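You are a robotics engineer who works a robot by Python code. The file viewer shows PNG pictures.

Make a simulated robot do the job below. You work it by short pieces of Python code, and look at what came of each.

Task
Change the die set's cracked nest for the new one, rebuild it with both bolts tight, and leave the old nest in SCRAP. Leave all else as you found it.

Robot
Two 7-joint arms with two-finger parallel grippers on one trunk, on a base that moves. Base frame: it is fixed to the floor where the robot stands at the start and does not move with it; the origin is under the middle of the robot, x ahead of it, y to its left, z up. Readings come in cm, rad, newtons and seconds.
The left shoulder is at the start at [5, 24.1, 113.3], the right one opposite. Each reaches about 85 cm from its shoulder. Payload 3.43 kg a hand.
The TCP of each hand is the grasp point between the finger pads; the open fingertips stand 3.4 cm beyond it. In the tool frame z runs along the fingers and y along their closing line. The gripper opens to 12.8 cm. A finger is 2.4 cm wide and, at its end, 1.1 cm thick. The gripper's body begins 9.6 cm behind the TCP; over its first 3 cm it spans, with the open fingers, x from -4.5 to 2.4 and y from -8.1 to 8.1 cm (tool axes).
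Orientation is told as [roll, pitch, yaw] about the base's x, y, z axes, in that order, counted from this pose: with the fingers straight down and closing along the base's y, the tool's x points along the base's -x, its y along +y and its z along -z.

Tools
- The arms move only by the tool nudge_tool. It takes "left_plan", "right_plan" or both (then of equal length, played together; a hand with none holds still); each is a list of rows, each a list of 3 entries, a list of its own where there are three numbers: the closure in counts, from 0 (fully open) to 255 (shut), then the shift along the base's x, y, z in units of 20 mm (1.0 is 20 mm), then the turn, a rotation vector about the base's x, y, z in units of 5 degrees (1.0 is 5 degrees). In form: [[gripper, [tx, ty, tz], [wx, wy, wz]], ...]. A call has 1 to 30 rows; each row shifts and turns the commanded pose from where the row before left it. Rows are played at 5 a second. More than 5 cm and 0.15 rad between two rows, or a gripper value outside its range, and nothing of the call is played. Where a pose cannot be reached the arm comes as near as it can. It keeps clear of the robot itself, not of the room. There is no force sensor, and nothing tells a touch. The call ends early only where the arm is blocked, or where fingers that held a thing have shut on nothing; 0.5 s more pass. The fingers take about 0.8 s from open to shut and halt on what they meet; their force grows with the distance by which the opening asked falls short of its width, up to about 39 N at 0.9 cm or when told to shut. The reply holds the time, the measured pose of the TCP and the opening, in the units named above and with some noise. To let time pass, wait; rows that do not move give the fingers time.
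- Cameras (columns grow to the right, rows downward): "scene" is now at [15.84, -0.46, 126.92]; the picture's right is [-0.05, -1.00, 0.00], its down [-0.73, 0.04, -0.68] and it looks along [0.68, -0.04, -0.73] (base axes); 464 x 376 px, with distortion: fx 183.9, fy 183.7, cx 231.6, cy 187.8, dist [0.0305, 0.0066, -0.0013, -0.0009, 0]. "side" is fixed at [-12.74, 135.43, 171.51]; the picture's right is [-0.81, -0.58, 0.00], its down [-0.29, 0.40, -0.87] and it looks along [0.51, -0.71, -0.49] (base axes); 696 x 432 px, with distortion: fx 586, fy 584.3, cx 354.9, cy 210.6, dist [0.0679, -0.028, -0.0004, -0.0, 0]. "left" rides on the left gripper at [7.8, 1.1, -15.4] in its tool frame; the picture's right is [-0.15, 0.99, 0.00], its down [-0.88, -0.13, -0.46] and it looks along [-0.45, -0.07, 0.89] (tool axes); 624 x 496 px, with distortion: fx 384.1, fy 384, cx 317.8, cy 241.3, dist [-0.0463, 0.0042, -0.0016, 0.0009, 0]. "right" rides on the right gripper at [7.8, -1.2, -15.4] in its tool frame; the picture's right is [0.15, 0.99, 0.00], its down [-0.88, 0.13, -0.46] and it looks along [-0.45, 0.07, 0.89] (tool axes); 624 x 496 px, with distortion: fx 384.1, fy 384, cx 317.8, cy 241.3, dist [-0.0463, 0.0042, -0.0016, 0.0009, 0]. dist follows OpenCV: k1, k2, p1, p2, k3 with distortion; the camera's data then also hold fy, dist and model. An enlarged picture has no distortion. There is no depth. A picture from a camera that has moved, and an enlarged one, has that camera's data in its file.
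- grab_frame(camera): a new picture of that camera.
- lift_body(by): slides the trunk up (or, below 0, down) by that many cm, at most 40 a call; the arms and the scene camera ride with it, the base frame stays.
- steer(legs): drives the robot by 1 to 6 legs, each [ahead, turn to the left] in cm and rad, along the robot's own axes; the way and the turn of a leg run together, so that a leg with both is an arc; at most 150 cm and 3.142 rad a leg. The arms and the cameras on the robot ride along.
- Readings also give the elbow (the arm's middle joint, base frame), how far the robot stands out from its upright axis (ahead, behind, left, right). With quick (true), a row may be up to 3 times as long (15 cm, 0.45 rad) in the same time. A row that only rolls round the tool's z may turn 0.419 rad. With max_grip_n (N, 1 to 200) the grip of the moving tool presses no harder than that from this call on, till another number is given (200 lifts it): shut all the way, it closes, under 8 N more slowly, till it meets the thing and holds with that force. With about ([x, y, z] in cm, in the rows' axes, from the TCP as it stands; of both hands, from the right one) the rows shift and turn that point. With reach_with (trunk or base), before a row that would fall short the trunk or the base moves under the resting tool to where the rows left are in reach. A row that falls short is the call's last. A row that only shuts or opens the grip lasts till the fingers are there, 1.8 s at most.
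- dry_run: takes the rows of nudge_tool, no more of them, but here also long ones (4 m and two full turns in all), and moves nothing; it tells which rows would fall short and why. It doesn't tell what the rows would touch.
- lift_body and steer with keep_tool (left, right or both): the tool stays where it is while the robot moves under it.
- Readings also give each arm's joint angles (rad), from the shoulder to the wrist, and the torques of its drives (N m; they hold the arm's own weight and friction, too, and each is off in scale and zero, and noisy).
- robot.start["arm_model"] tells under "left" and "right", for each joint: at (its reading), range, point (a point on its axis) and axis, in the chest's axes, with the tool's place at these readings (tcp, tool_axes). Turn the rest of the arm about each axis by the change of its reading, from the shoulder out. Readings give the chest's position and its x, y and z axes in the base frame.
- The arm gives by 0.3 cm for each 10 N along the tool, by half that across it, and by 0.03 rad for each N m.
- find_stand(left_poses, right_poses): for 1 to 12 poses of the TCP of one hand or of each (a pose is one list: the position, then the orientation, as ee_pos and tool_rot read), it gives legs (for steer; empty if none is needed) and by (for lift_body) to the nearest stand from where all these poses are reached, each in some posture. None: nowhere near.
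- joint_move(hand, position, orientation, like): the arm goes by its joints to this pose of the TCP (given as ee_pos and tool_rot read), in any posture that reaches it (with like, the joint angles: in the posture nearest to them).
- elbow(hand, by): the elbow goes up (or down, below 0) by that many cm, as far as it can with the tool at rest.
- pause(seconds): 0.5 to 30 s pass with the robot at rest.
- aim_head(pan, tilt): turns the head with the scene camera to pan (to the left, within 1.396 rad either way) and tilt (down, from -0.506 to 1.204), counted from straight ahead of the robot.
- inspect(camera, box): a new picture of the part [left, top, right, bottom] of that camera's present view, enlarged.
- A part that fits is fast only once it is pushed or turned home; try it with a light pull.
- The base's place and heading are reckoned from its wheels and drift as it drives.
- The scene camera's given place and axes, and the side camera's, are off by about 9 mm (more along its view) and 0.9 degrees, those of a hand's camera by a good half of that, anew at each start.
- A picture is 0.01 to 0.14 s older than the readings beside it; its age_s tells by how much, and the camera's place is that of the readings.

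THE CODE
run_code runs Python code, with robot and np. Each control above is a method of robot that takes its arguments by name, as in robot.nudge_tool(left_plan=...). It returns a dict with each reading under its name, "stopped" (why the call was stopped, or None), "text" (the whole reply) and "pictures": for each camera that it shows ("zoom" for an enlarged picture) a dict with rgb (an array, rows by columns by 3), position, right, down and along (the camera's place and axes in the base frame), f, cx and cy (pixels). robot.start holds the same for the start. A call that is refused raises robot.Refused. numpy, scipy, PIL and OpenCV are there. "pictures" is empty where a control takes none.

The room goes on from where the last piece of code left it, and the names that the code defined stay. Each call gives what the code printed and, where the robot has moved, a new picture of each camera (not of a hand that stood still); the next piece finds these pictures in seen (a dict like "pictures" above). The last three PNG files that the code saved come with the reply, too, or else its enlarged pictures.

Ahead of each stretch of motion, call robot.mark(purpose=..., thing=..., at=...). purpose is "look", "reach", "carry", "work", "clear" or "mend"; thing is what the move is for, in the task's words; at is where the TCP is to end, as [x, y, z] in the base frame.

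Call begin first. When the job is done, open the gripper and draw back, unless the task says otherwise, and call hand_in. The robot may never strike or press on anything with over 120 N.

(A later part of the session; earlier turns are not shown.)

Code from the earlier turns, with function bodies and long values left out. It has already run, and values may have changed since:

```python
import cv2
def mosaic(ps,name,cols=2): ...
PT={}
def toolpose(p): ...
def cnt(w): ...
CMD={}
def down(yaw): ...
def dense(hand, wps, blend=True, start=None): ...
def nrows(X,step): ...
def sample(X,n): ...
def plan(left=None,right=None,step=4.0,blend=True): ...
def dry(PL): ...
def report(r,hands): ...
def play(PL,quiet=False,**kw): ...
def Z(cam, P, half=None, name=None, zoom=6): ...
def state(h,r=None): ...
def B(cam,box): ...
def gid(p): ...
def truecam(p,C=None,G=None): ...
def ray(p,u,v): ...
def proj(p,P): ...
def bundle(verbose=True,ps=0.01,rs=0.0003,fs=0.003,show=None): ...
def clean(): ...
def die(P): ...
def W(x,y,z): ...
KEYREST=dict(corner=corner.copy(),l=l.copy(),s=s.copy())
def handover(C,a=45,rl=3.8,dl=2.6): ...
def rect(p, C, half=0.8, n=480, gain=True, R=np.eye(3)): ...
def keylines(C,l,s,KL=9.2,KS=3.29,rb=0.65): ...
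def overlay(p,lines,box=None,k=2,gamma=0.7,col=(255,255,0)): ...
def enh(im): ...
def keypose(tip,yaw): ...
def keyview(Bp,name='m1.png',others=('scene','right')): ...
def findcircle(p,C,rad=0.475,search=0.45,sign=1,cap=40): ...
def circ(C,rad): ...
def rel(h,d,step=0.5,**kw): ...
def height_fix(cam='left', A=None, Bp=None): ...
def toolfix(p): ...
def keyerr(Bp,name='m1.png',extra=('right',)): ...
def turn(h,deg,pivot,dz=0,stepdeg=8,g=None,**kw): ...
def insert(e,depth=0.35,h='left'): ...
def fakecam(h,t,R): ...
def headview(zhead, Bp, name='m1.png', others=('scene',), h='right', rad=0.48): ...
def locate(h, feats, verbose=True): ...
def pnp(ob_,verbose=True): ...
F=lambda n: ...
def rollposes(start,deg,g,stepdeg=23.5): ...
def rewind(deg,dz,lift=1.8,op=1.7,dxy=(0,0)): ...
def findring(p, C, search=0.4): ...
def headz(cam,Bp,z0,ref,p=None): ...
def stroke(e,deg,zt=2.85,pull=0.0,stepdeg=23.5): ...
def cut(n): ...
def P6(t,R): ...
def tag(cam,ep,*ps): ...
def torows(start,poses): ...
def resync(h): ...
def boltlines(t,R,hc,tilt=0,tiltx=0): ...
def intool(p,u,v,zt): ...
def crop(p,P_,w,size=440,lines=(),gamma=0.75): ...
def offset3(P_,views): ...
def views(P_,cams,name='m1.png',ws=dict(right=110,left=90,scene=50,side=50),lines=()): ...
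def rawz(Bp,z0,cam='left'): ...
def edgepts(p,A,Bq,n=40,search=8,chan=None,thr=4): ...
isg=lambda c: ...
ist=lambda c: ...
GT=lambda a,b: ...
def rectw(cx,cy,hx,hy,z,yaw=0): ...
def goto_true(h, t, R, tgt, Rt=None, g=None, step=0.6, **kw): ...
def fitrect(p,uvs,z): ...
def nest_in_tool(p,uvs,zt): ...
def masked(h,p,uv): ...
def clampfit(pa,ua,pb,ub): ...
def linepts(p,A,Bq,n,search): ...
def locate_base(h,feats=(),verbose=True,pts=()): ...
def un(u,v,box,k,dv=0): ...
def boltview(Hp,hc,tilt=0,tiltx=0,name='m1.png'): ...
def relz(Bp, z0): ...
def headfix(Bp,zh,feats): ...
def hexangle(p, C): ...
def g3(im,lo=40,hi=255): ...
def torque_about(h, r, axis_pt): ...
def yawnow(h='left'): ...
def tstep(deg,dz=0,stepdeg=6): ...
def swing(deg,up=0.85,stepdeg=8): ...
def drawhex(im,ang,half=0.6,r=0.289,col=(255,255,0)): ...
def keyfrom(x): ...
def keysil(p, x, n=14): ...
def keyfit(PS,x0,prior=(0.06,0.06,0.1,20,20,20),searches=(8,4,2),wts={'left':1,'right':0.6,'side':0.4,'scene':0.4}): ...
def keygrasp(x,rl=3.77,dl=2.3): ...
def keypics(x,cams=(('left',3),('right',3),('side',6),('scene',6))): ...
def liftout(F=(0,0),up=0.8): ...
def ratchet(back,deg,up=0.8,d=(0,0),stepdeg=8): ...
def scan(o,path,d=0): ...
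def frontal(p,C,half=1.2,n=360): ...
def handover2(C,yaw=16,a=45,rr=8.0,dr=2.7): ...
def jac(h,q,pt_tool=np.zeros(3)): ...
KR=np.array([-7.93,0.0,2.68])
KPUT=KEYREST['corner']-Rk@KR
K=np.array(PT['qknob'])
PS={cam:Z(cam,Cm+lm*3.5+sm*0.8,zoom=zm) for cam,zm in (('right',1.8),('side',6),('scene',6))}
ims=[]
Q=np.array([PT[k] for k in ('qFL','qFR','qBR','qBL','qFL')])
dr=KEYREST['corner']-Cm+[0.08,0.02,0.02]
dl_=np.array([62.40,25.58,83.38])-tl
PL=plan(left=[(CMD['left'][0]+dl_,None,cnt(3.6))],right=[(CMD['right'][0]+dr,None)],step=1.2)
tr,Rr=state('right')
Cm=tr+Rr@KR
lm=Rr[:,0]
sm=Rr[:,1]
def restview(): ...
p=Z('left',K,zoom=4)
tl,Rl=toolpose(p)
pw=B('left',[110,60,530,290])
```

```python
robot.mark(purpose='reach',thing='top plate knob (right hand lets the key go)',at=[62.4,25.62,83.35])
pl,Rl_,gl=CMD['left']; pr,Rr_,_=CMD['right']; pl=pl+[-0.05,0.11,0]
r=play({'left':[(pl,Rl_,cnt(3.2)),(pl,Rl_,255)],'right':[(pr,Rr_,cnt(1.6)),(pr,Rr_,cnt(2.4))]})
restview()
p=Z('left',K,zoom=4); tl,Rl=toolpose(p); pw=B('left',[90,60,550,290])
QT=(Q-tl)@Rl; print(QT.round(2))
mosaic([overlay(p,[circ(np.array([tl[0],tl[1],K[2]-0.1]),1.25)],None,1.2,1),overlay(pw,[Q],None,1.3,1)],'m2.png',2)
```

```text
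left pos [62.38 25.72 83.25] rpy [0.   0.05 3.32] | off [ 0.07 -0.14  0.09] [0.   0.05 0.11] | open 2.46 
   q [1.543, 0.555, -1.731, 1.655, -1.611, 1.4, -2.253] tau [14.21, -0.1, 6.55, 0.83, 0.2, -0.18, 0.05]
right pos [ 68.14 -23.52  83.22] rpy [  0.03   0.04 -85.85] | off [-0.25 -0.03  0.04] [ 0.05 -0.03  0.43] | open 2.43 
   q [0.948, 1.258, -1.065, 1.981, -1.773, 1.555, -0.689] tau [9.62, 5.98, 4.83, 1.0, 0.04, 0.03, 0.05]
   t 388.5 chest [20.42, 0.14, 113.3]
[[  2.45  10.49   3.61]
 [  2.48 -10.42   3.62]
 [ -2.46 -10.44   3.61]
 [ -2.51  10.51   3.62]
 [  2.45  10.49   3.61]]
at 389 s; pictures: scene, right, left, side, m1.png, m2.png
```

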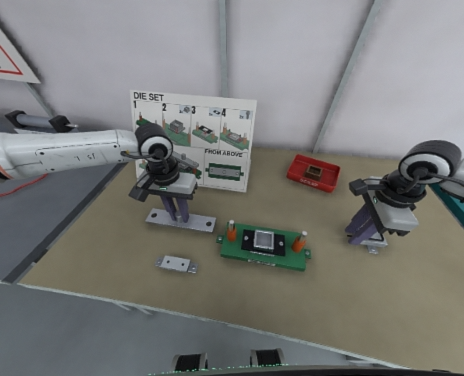

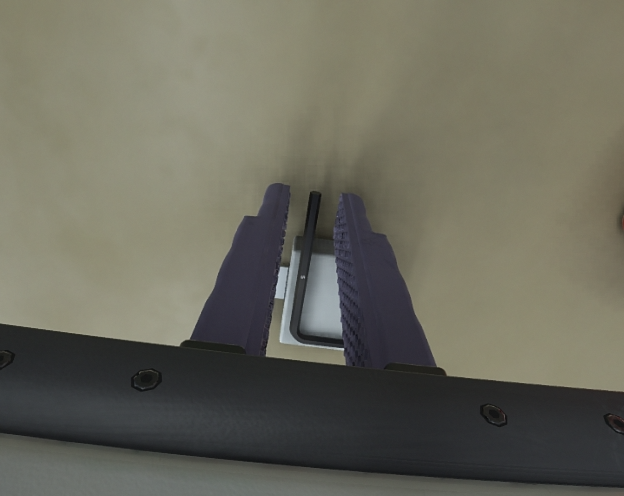

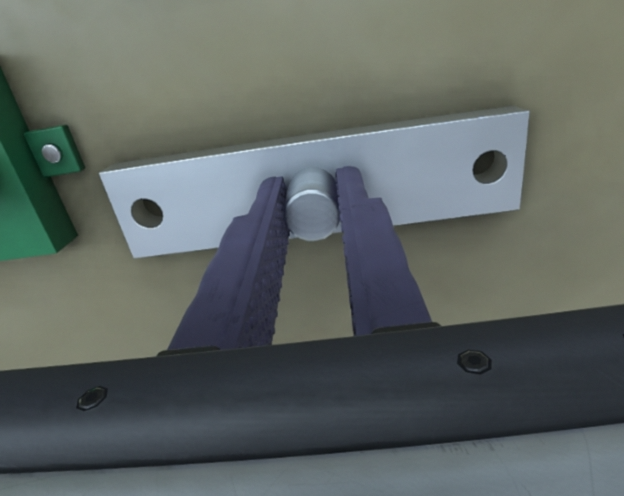

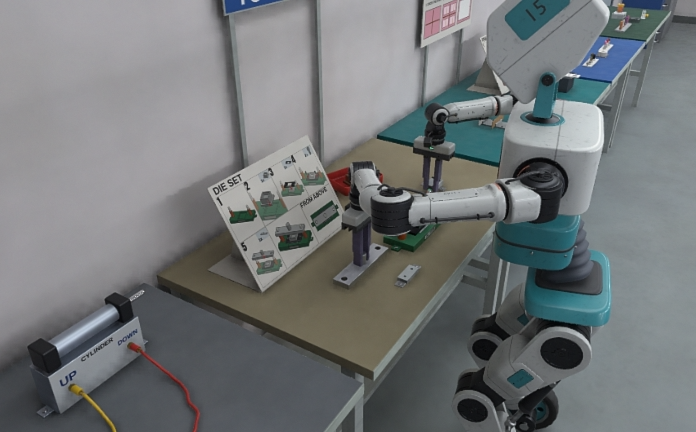

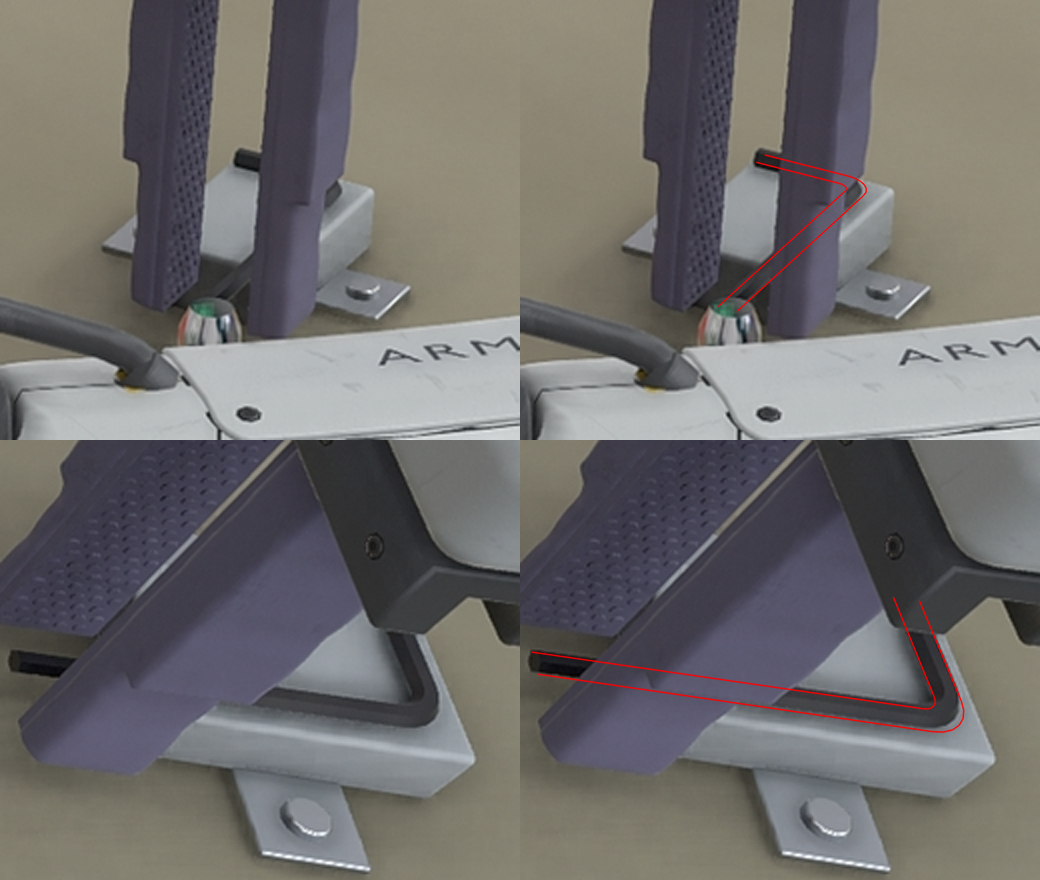

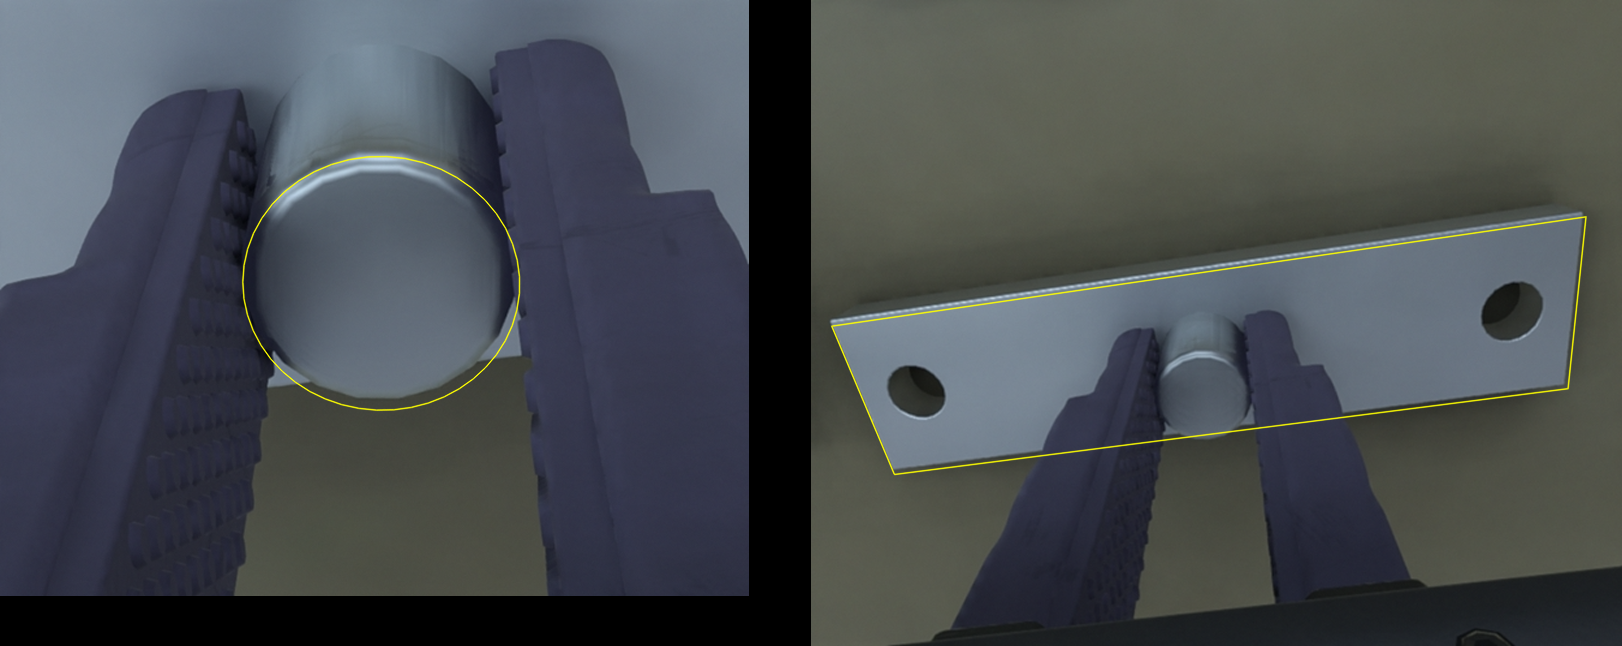

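```python
pw0=pw
pl,Rl_,gl=CMD['left']; pr,Rr_,gr=CMD['right']
ZC=94.7
PL=plan(left=[(pl+[0,0,3],None,255),((pl[0]-0.2,pl[1]-2.2,ZC),None,255)],right=[(pr+[0,0,3],None,gr),((64,-26,96),None,cnt(8))],step=1.8); dry(PL)
assert all(a[2]>254.9 for a in PL['left'])
robot.mark(purpose='carry',thing='top plate back onto the posts',at=[60.19,0.36,90.3])
r=play(PL)
pw=B('left',[90,60,550,290]); tl,Rl=toolpose(pw)
mosaic([overlay(pw0,[Q],None,1.3,1),overlay(pw,[tl+QT@Rl.T],None,1.3,1)],'m2.png',2)
```

```text
10 rows; every row is in reach
left pos [62.16 23.43 94.88] rpy [-0.05  0.02  3.37] | off [ 0.05 -0.24  0.18] [-0.05  0.02  0.17] | open 2.45 
   q [1.737, 0.52, -1.625, 1.677, -1.424, 1.587, -2.206] tau [16.0, -0.06, 7.96, -0.8, -0.01, 0.12, 0.04]
right pos [ 63.91 -26.07  95.94] rpy [  0.24   0.16 -86.32] | off [-0.09 -0.07 -0.06] [ 0.18 -0.23 -0.04] | open 8.04 
   q [1.134, 1.419, -0.874, 2.143, -1.484, 1.82, -0.648] tau [7.56, 3.58, 4.15, -0.52, 0.11, 0.08, 0.01]
   t 390.8 chest [20.44, 0.14, 113.29]
at 391 s; pictures: scene, right, left, side, m2.png
```

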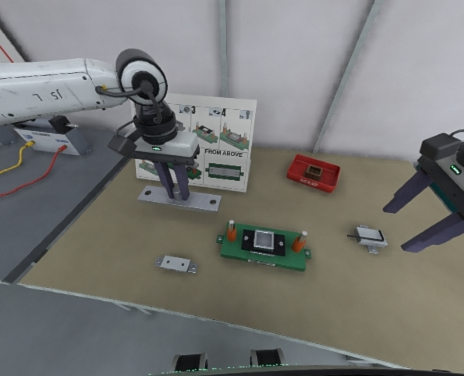

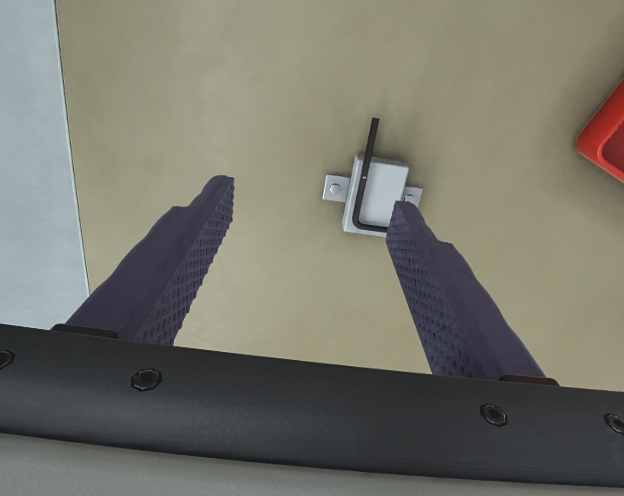

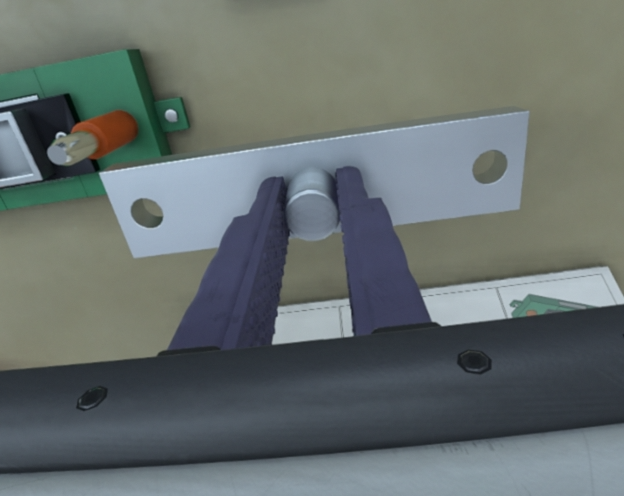

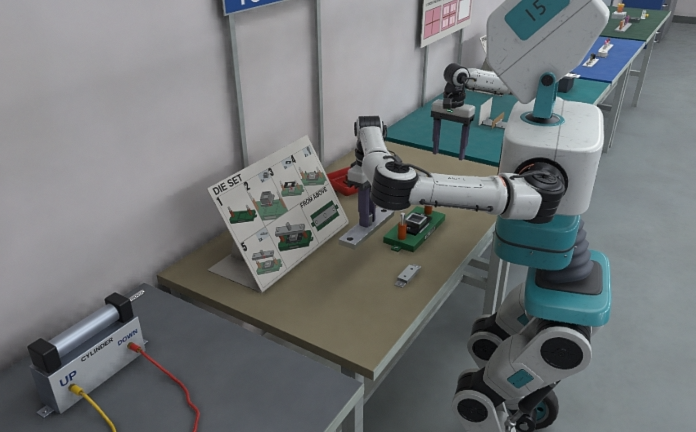

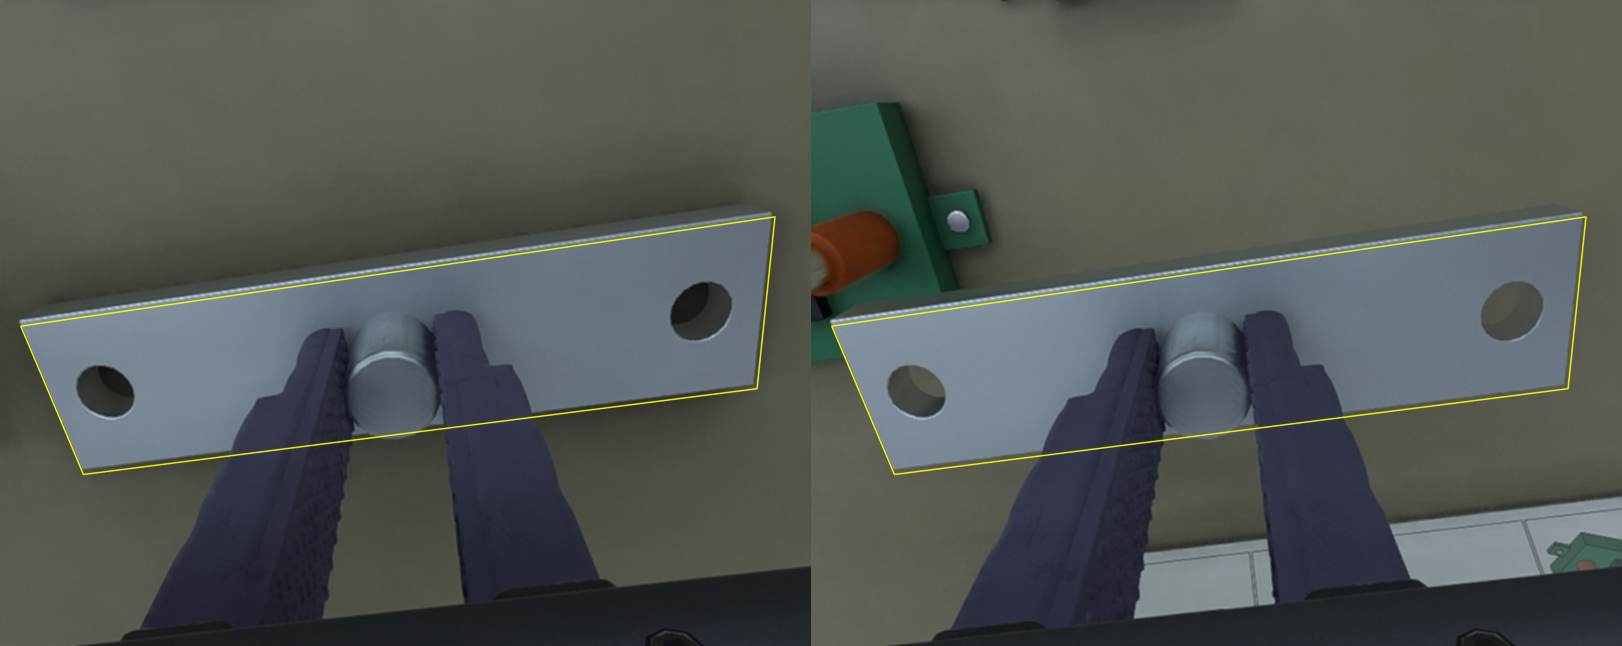

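```python
HT=[];ims=[]
for sy in (1,-1):
    P_=tl+Rl@np.array([0.1,sy*8.8,3.66]); p=Z('left',P_); t_,R_=toolpose(p); P_=t_+R_@np.array([0.1,sy*8.8,3.66])
    best=max(((*findcircle(p,P_,rad,0.35,-1),rad) for rad in (0.78,0.8,0.82,0.84,0.86,0.88,0.9)),key=lambda a:a[1])
    HT.append(R_.T@(best[0]-t_)); print(HT[-1],best[1:]); ims.append(overlay(p,[circ(best[0],best[2])],None,1,1))
print('spacing',np.linalg.norm(HT[0]-HT[1]),np.linalg.norm(np.array(PT['postL'])-PT['postR']))
ims.append(overlay(Z('scene',np.array([60.2,0.3,82]),zoom=5),[],None,1.34,0.8)); ims.append(overlay(Z('side',np.array([60.2,0.3,84]),zoom=6),[],None,0.9,0.8))
mosaic(ims,'m1.png',2); print(F('postL'),F('tabL'))
```

```text
[0.0997 8.7355 3.6601] (np.float64(0.4702806978354628), 0.86)
[ 0.1593 -8.7495  3.66  ] (np.float64(0.6255717867718171), 0.86)
spacing 17.485135068959405 17.569489214203287
(array([59.6651,  9.1083, 88.4492]), 0.55, 0) (array([59.4534, 12.5214, 78.9554]), 0.44, 1)
at 391 s; pictures: m1.png
```

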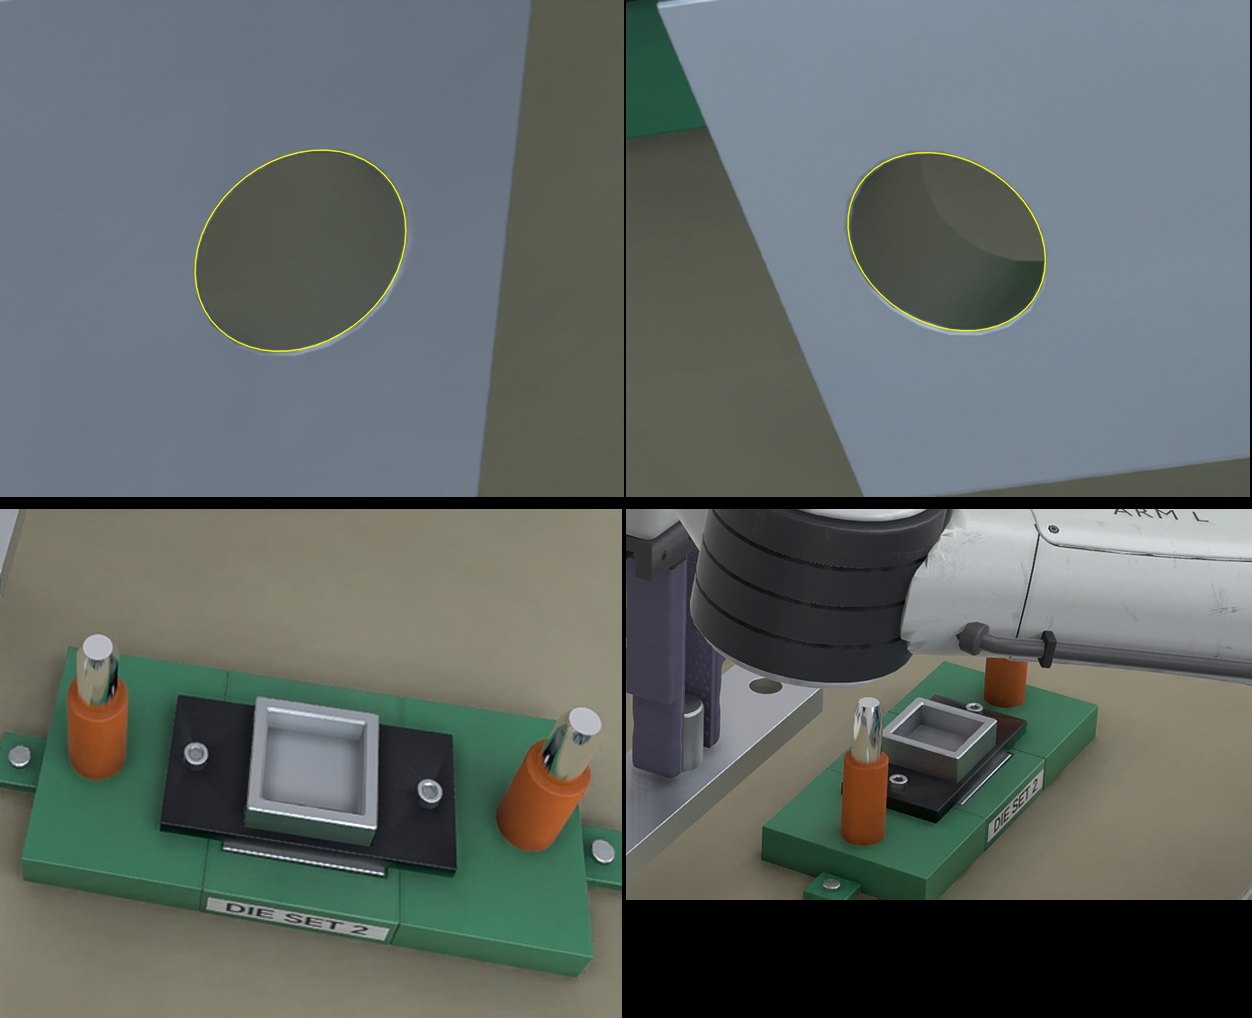

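```python
HT=np.array([[0.058,8.777,3.76],[0.118,-8.803,3.76]]); PC=HT.mean(0)
hov=np.array([60.14,0.39,94.1])
PL=plan(left=[((60.2,1.2,ZC+0.05),down(3.45),255),(hov,down(3.45),255)],step=2.2,blend=1.0); PL['left'].append((hov,down(3.45),255)); dry(PL)
r=play(PL)
def platelines(t,R):
    ey=(HT[0]-HT[1]);ey/=np.linalg.norm(ey); ex=np.cross(ey,[0,0,1.])
    c=np.array([PC+ex*a*2.5+ey*b*10.5 for a,b in ((1,1),(1,-1),(-1,-1),(-1,1),(1,1))])
    return [t+c@R.T,t+(c+[0,0,1.5])@R.T]+[circ(t+R@h_,0.86) for h_ in HT]
def posterr(t,R):
    e=[np.array(PT[k])-(t+R@(h_+[0,0,1.5])) for k,h_ in zip(('postL','postR'),HT)]; print('post - hole',np.round(e,2)); return np.array(e)
_masked=masked
def masked(h,p,uv):
    if _masked(h,p,uv): return True
    t,R=toolfix(p); L=platelines(t,R); hull=cv2.convexHull(proj(p,np.vstack(L[:2])).astype(np.float32))
    return cv2.pointPolygonTest(hull,(float(uv[0]),float(uv[1])),True)>-8
posterr(*state('left'))
t,R=locate_base('left',[F('tabL'),F('tabR')]); e=posterr(t,R)
pc=[circ(np.array(PT[k]),0.55) for k in ('postL','postR')]
mosaic([overlay(B('left',[90,40,550,300]),platelines(t,R)+pc,None,1.3,1),overlay(Z('scene',np.array([60.2,0.3,87]),zoom=4),platelines(t,R)+pc,None,1.7,0.8),overlay(Z('side',np.array([60.2,0.3,87]),zoom=6),platelines(t,R)+pc,None,1.15,0.8)],'m1.png',2)
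```

```text
14 rows; every row is in reach
left pos [60.25  0.27 94.25] rpy [-0.08  0.1   3.43] | off [ 0.11 -0.12  0.15] [-0.08  0.1  -0.02] | open 2.45 
   q [1.74, -0.093, -1.604, 1.445, -1.396, 1.545, -1.826] tau [14.46, 1.92, 7.73, -1.12, -0.07, -0.02, 0.0]
   t 393.8 chest [20.44, 0.12, 113.24]
post - hole [[ 0.    0.09 -0.53]
 [ 0.05  0.11 -0.53]]
fix [ 0.061  0.026 -0.019  0.    -0.    -0.   ] pts [ 0 10 42  8  6  6] med 0.9 feat []
post - hole [[-0.07  0.06 -0.51]
 [-0.02  0.08 -0.51]]
at 394 s; pictures: scene, left, side, m1.png
```

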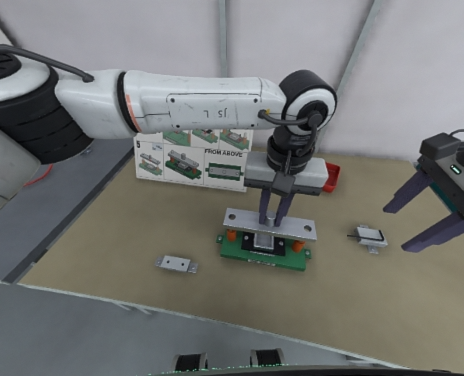

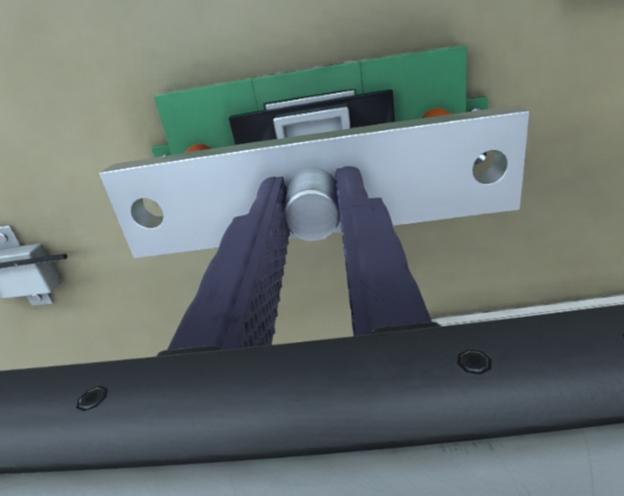

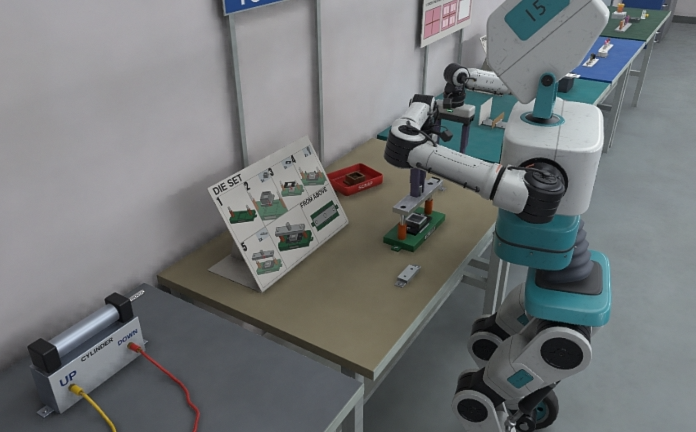

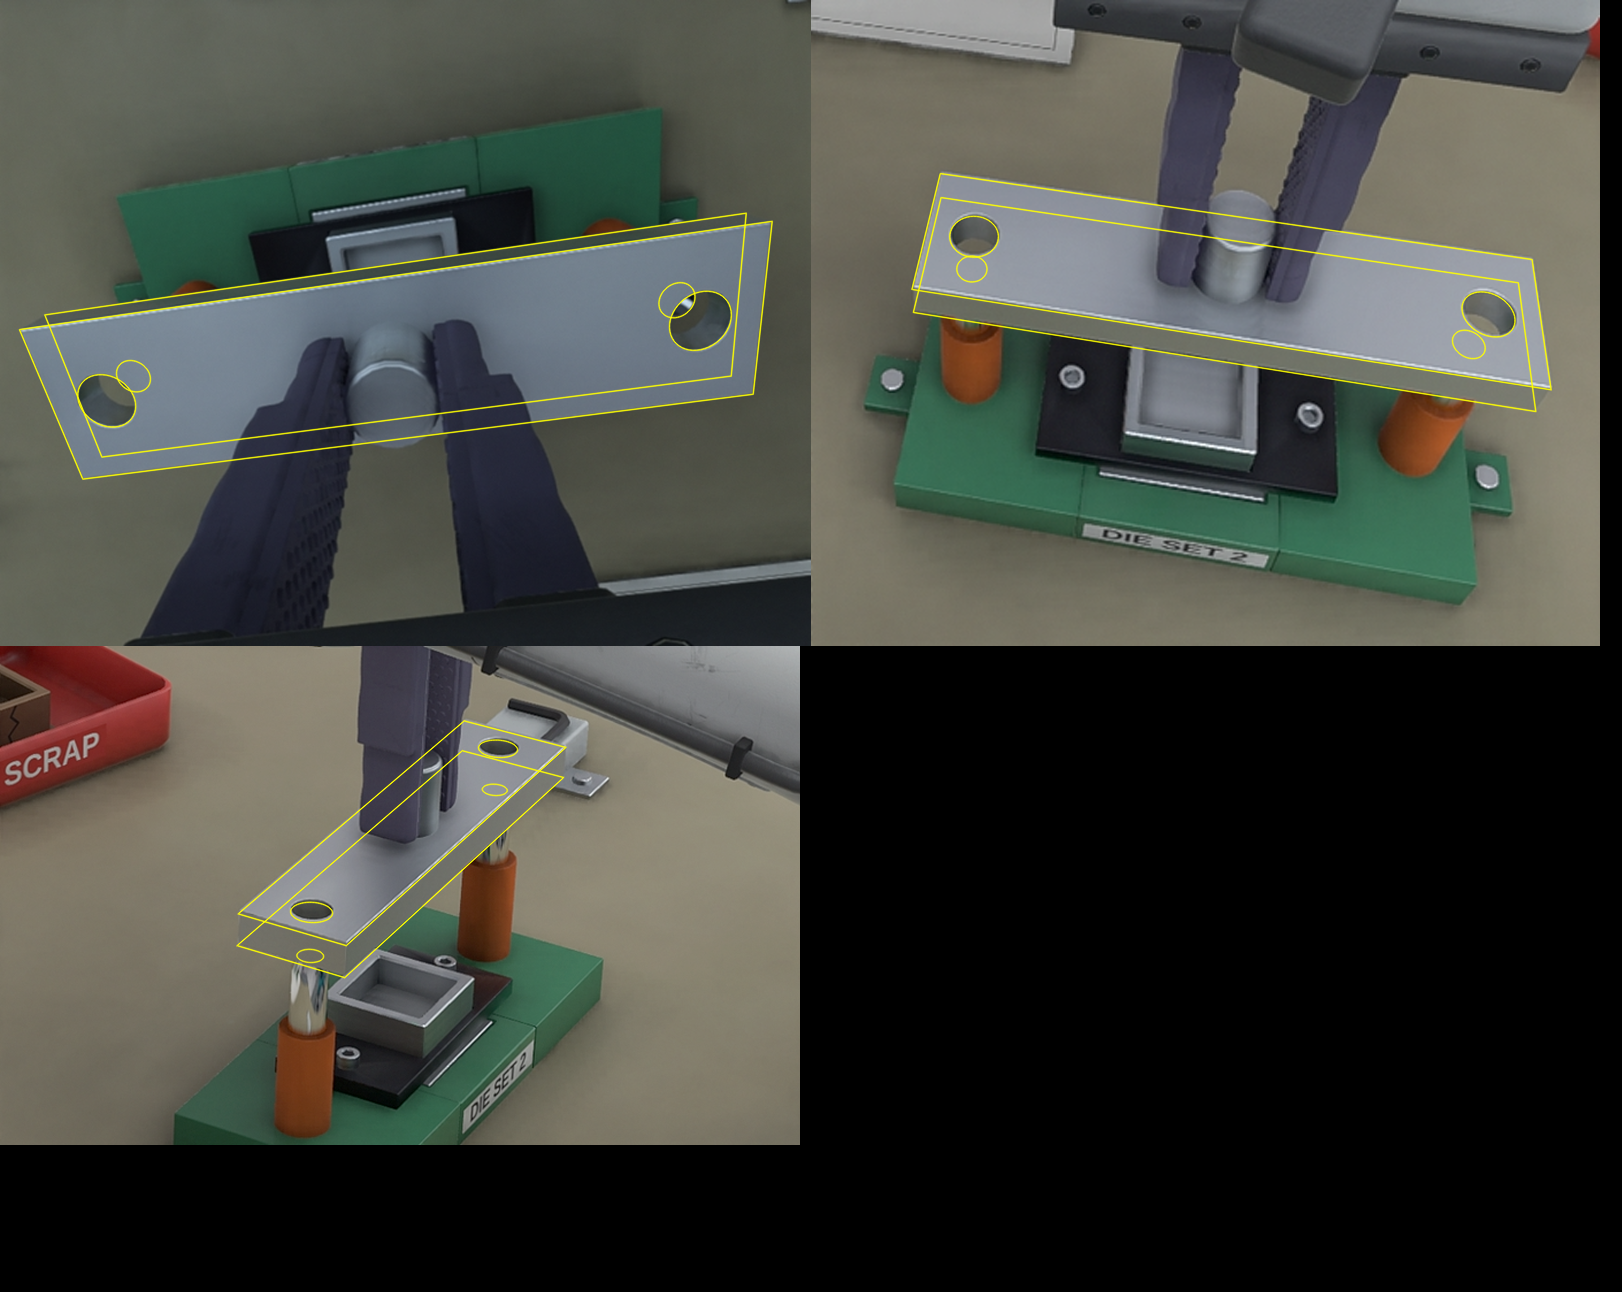

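```python
p0,R0_,g=CMD['left']; d=np.array([-0.07,0.06,0]); z0=t[2]
r=play({'left':[(p0+d*min(1,s/0.5)-[0,0,s],R0_,255) for s in (0.25,0.65,1.1,1.6,2.0)]})
t1,R1=state('left'); print('sank',z0-t1[2])
if z0-t1[2]>1.7 and r['left_joint torques'][0]>11:
    r=play({'left':[(p0+d-[0,0,s],R0_,255) for s in (2.4,3.0,3.5,3.85,4.05)]})
t,R=state('left'); print('plate top z',(t+R@PC).round(2))
P0=np.array([PT[k] for k in ('pFL','pFR','pBR','pBL','pFL')])
def dieview():
    mosaic([overlay(Z('scene',np.array([60.2,0.3,85]),zoom=4),[P0],None,1.7,0.8,(255,0,0)),overlay(Z('side',np.array([60.2,0.3,85]),zoom=6),[P0],None,1.3,0.8,(255,0,0))],'m1.png',2)
dieview()
```

```text
left pos [60.11  0.35 92.19] rpy [-0.07 -0.12  3.54] | off [ 0.04 -0.1   0.09] [-0.06 -0.12  0.09] | open 2.45 
   q [1.709, -0.087, -1.634, 1.466, -1.429, 1.51, -1.812] tau [14.03, 1.57, 7.71, -0.79, 0.37, 0.22, -0.13]
   t 395.2 chest [20.45, 0.12, 113.24]
sank 2.0433305144357092
left pos [60.21  0.16 90.28] rpy [-0.12  0.08  3.56] | off [ 0.14 -0.29  0.23] [-0.13  0.07  0.11] | open 2.45 
   q [1.677, -0.093, -1.662, 1.463, -1.454, 1.484, -1.81] tau [12.07, 0.58, 6.03, -0.13, 0.12, -0.22, -0.02]
   t 396.4 chest [20.4, 0.13, 113.25]
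plate top z [60.12  0.14 86.52]
at 396 s; pictures: scene, left, side, m1.png
```

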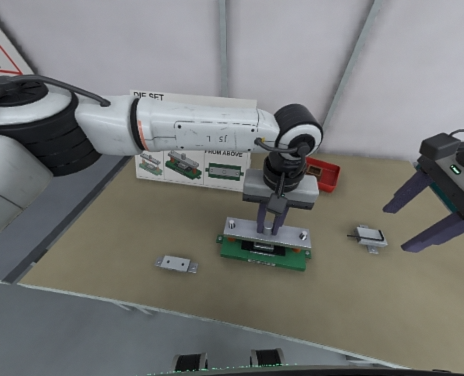

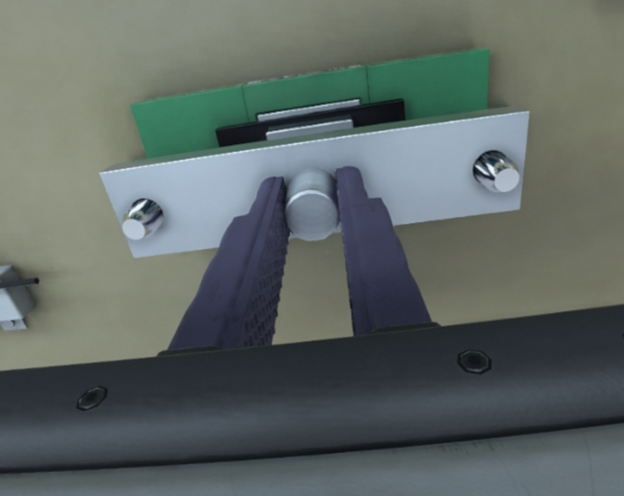

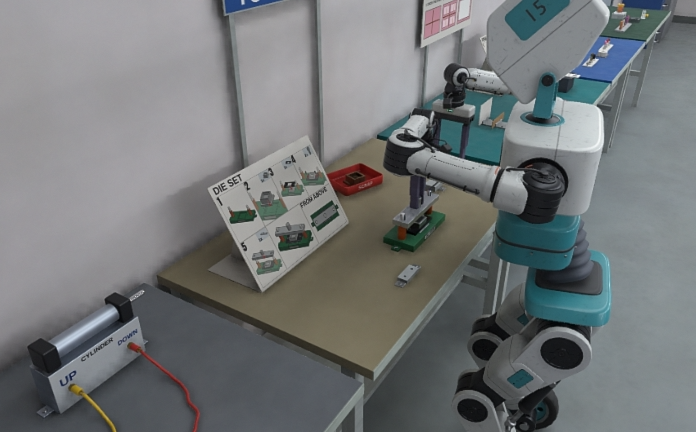

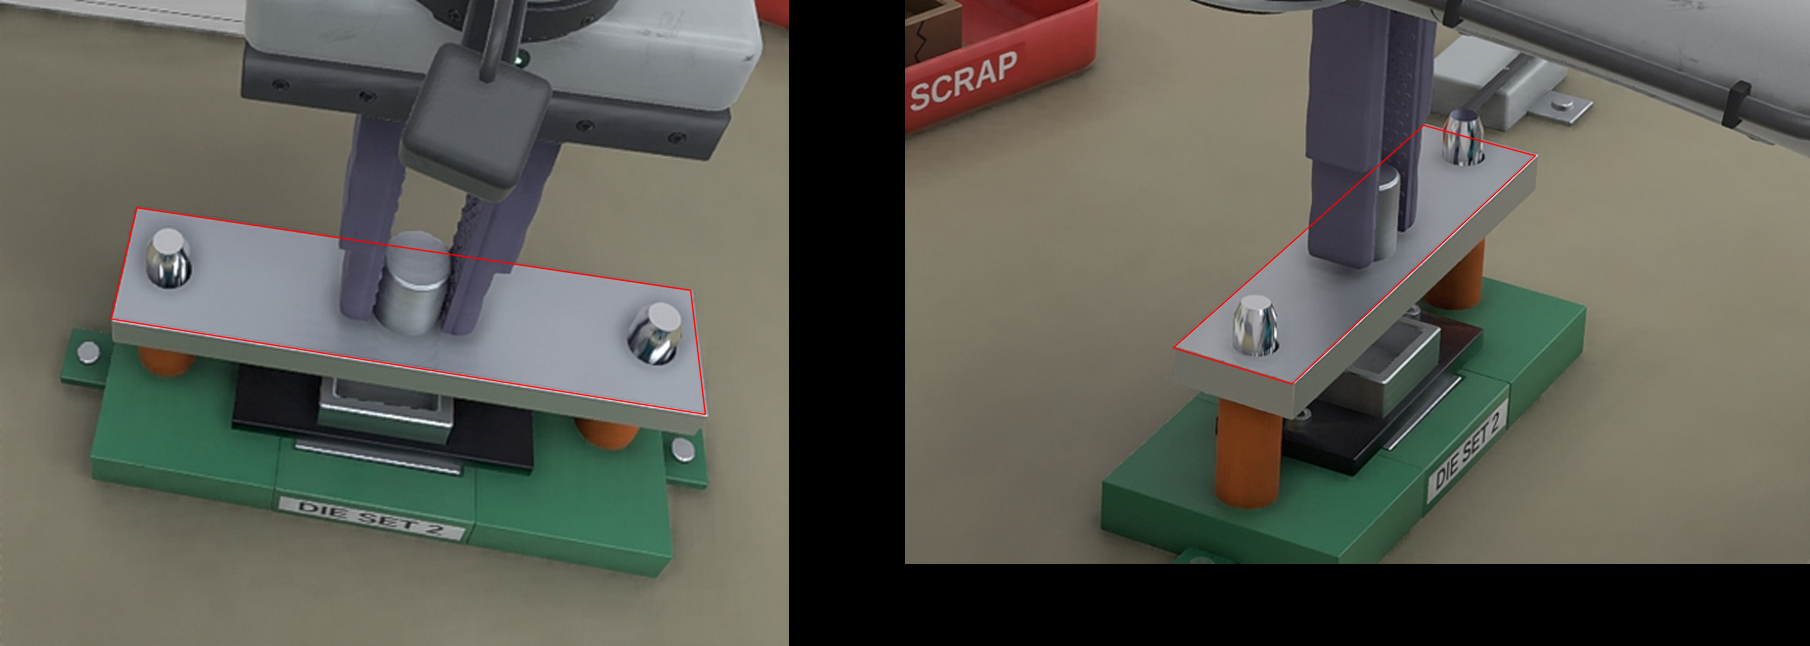

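```python
p0,R0_,g=CMD['left']; end=np.array([56,20,103.])
robot.mark(purpose='clear',thing='top plate',at=[float(x) for x in end])
rows=[(p0,R0_,cnt(4.5))]
X=dense('left',[(p0+[0,0,5.5],None,cnt(5.5)),(end,None,cnt(8))],start=(p0,R0_,cnt(4.5))); rows+=sample(X,nrows(X,3.0))
print(np.array([a[0] for a in rows[:5]]).round(2))
rr=dry({'left':rows}); assert 'every row' in rr['text']
assert all(np.hypot(*(a[0]-p0)[:2])<0.3 for a in rows if a[0][2]-p0[2]<3.5)
r=play({'left':rows})
dieview()
s0=robot.start['pictures']['side']['rgb']; s1=robot.grab_frame(camera='side')['pictures']['side']['rgb']
mosaic([s0,s1,Z('scene',np.array([93.9,-15,80.]),zoom=6)['rgb'],Z('scene',KEYREST['corner']+KEYREST['l']*4,zoom=6)['rgb']],'m2.png',2)
```

```text
[[60.07  0.45 90.05]
 [60.07  0.45 91.44]
 [60.07  0.46 93.79]
 [59.78  1.83 96.04]
 [59.26  4.36 97.04]]
12 rows; every row is in reach
left pos [ 56.12  19.85 103.17] rpy [-0.21  0.15  3.49] | off [ 0.12 -0.15  0.17] [-0.22  0.13  0.04] | open 7.95 
   q [1.854, 0.524, -1.471, 1.843, -1.262, 1.73, -2.0] tau [12.96, -0.18, 5.87, -1.7, 0.02, 0.15, -0.03]
   t 399.7 chest [20.6, 0.04, 113.33]
at 400 s; pictures: scene, left, side, m1.png, m2.png
```

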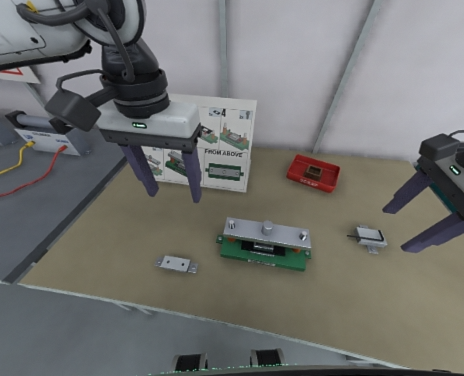

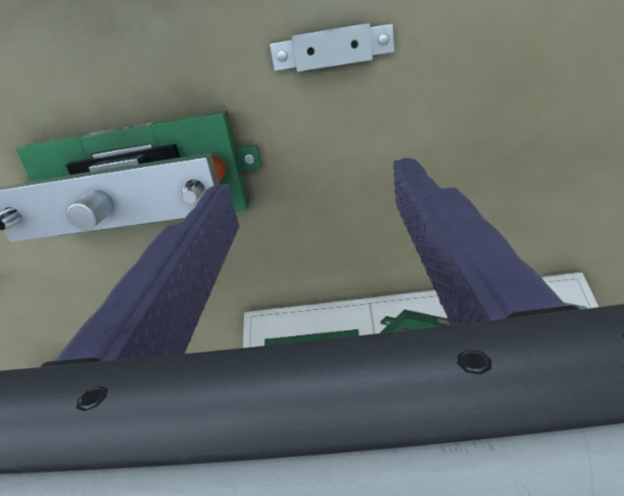

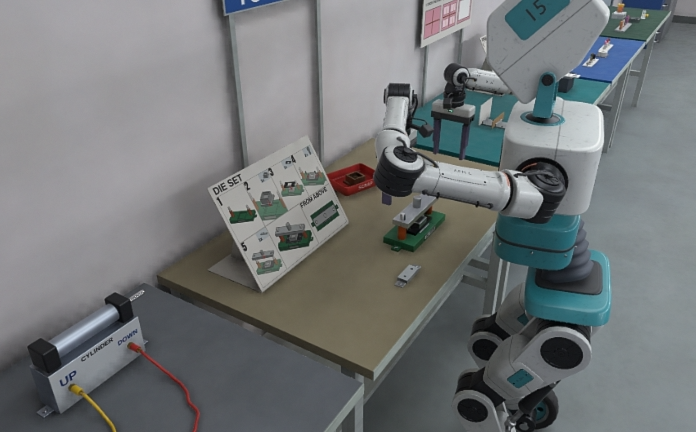

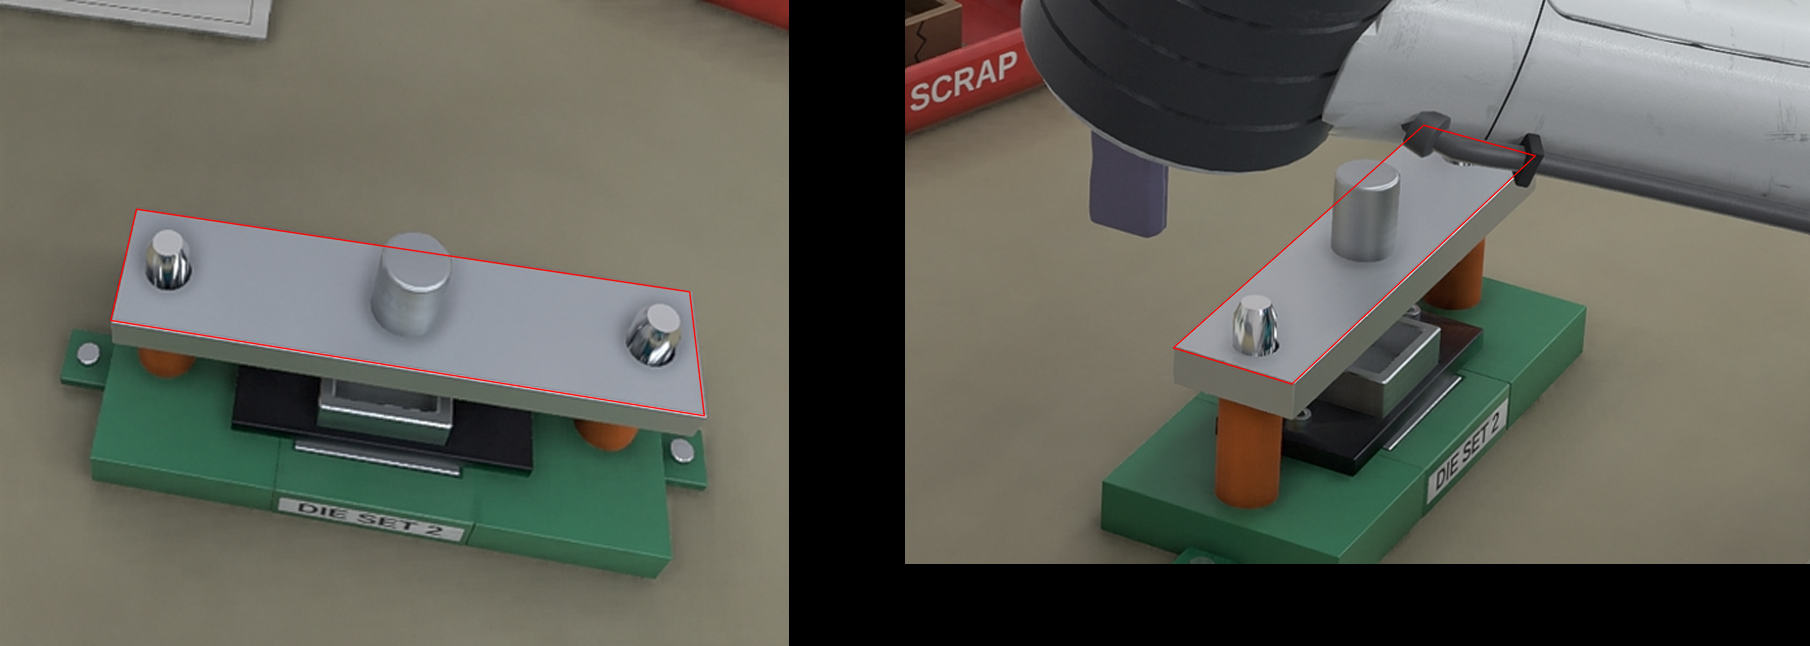

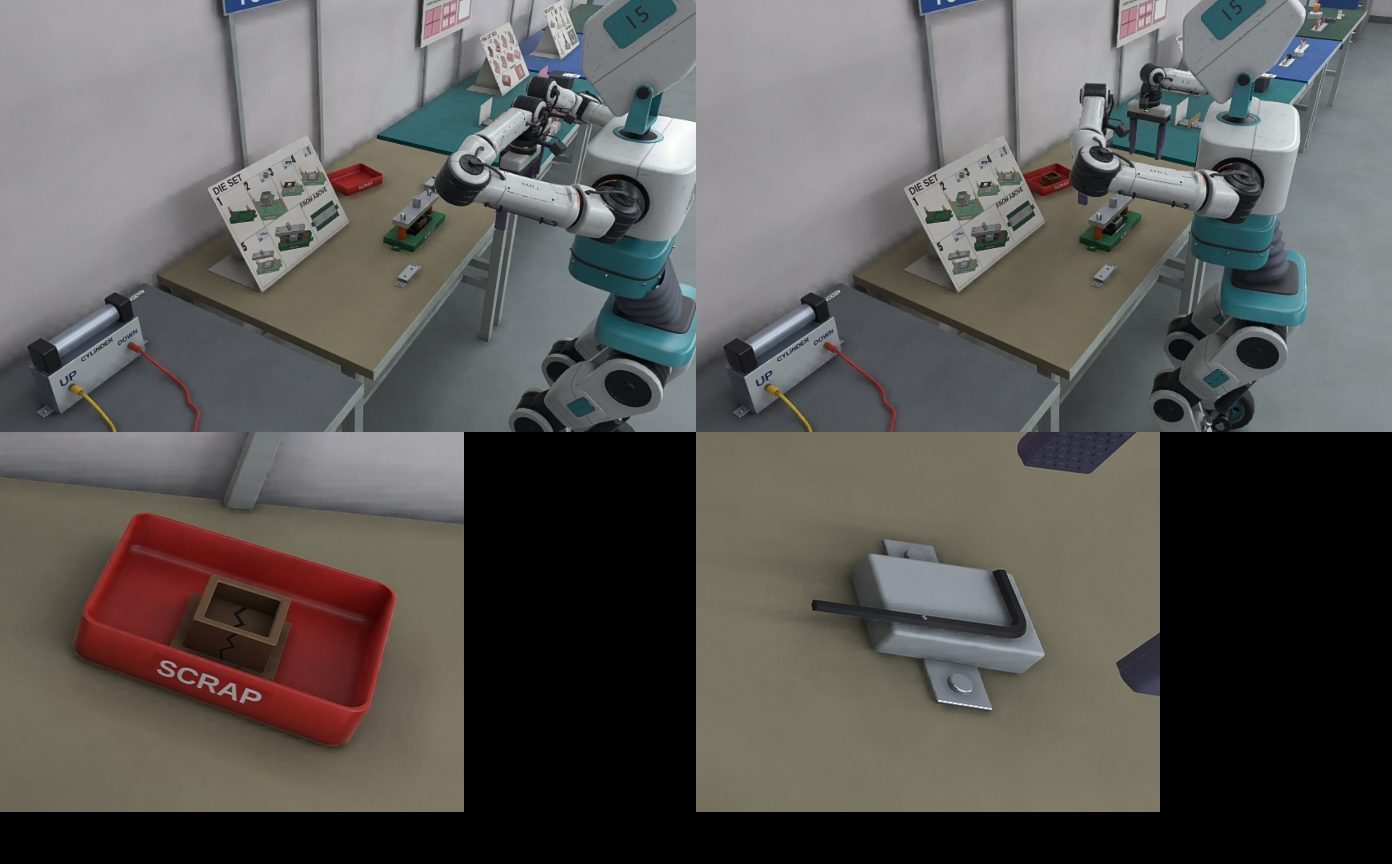

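Request:
hand_in()

```text
Handed in.
```

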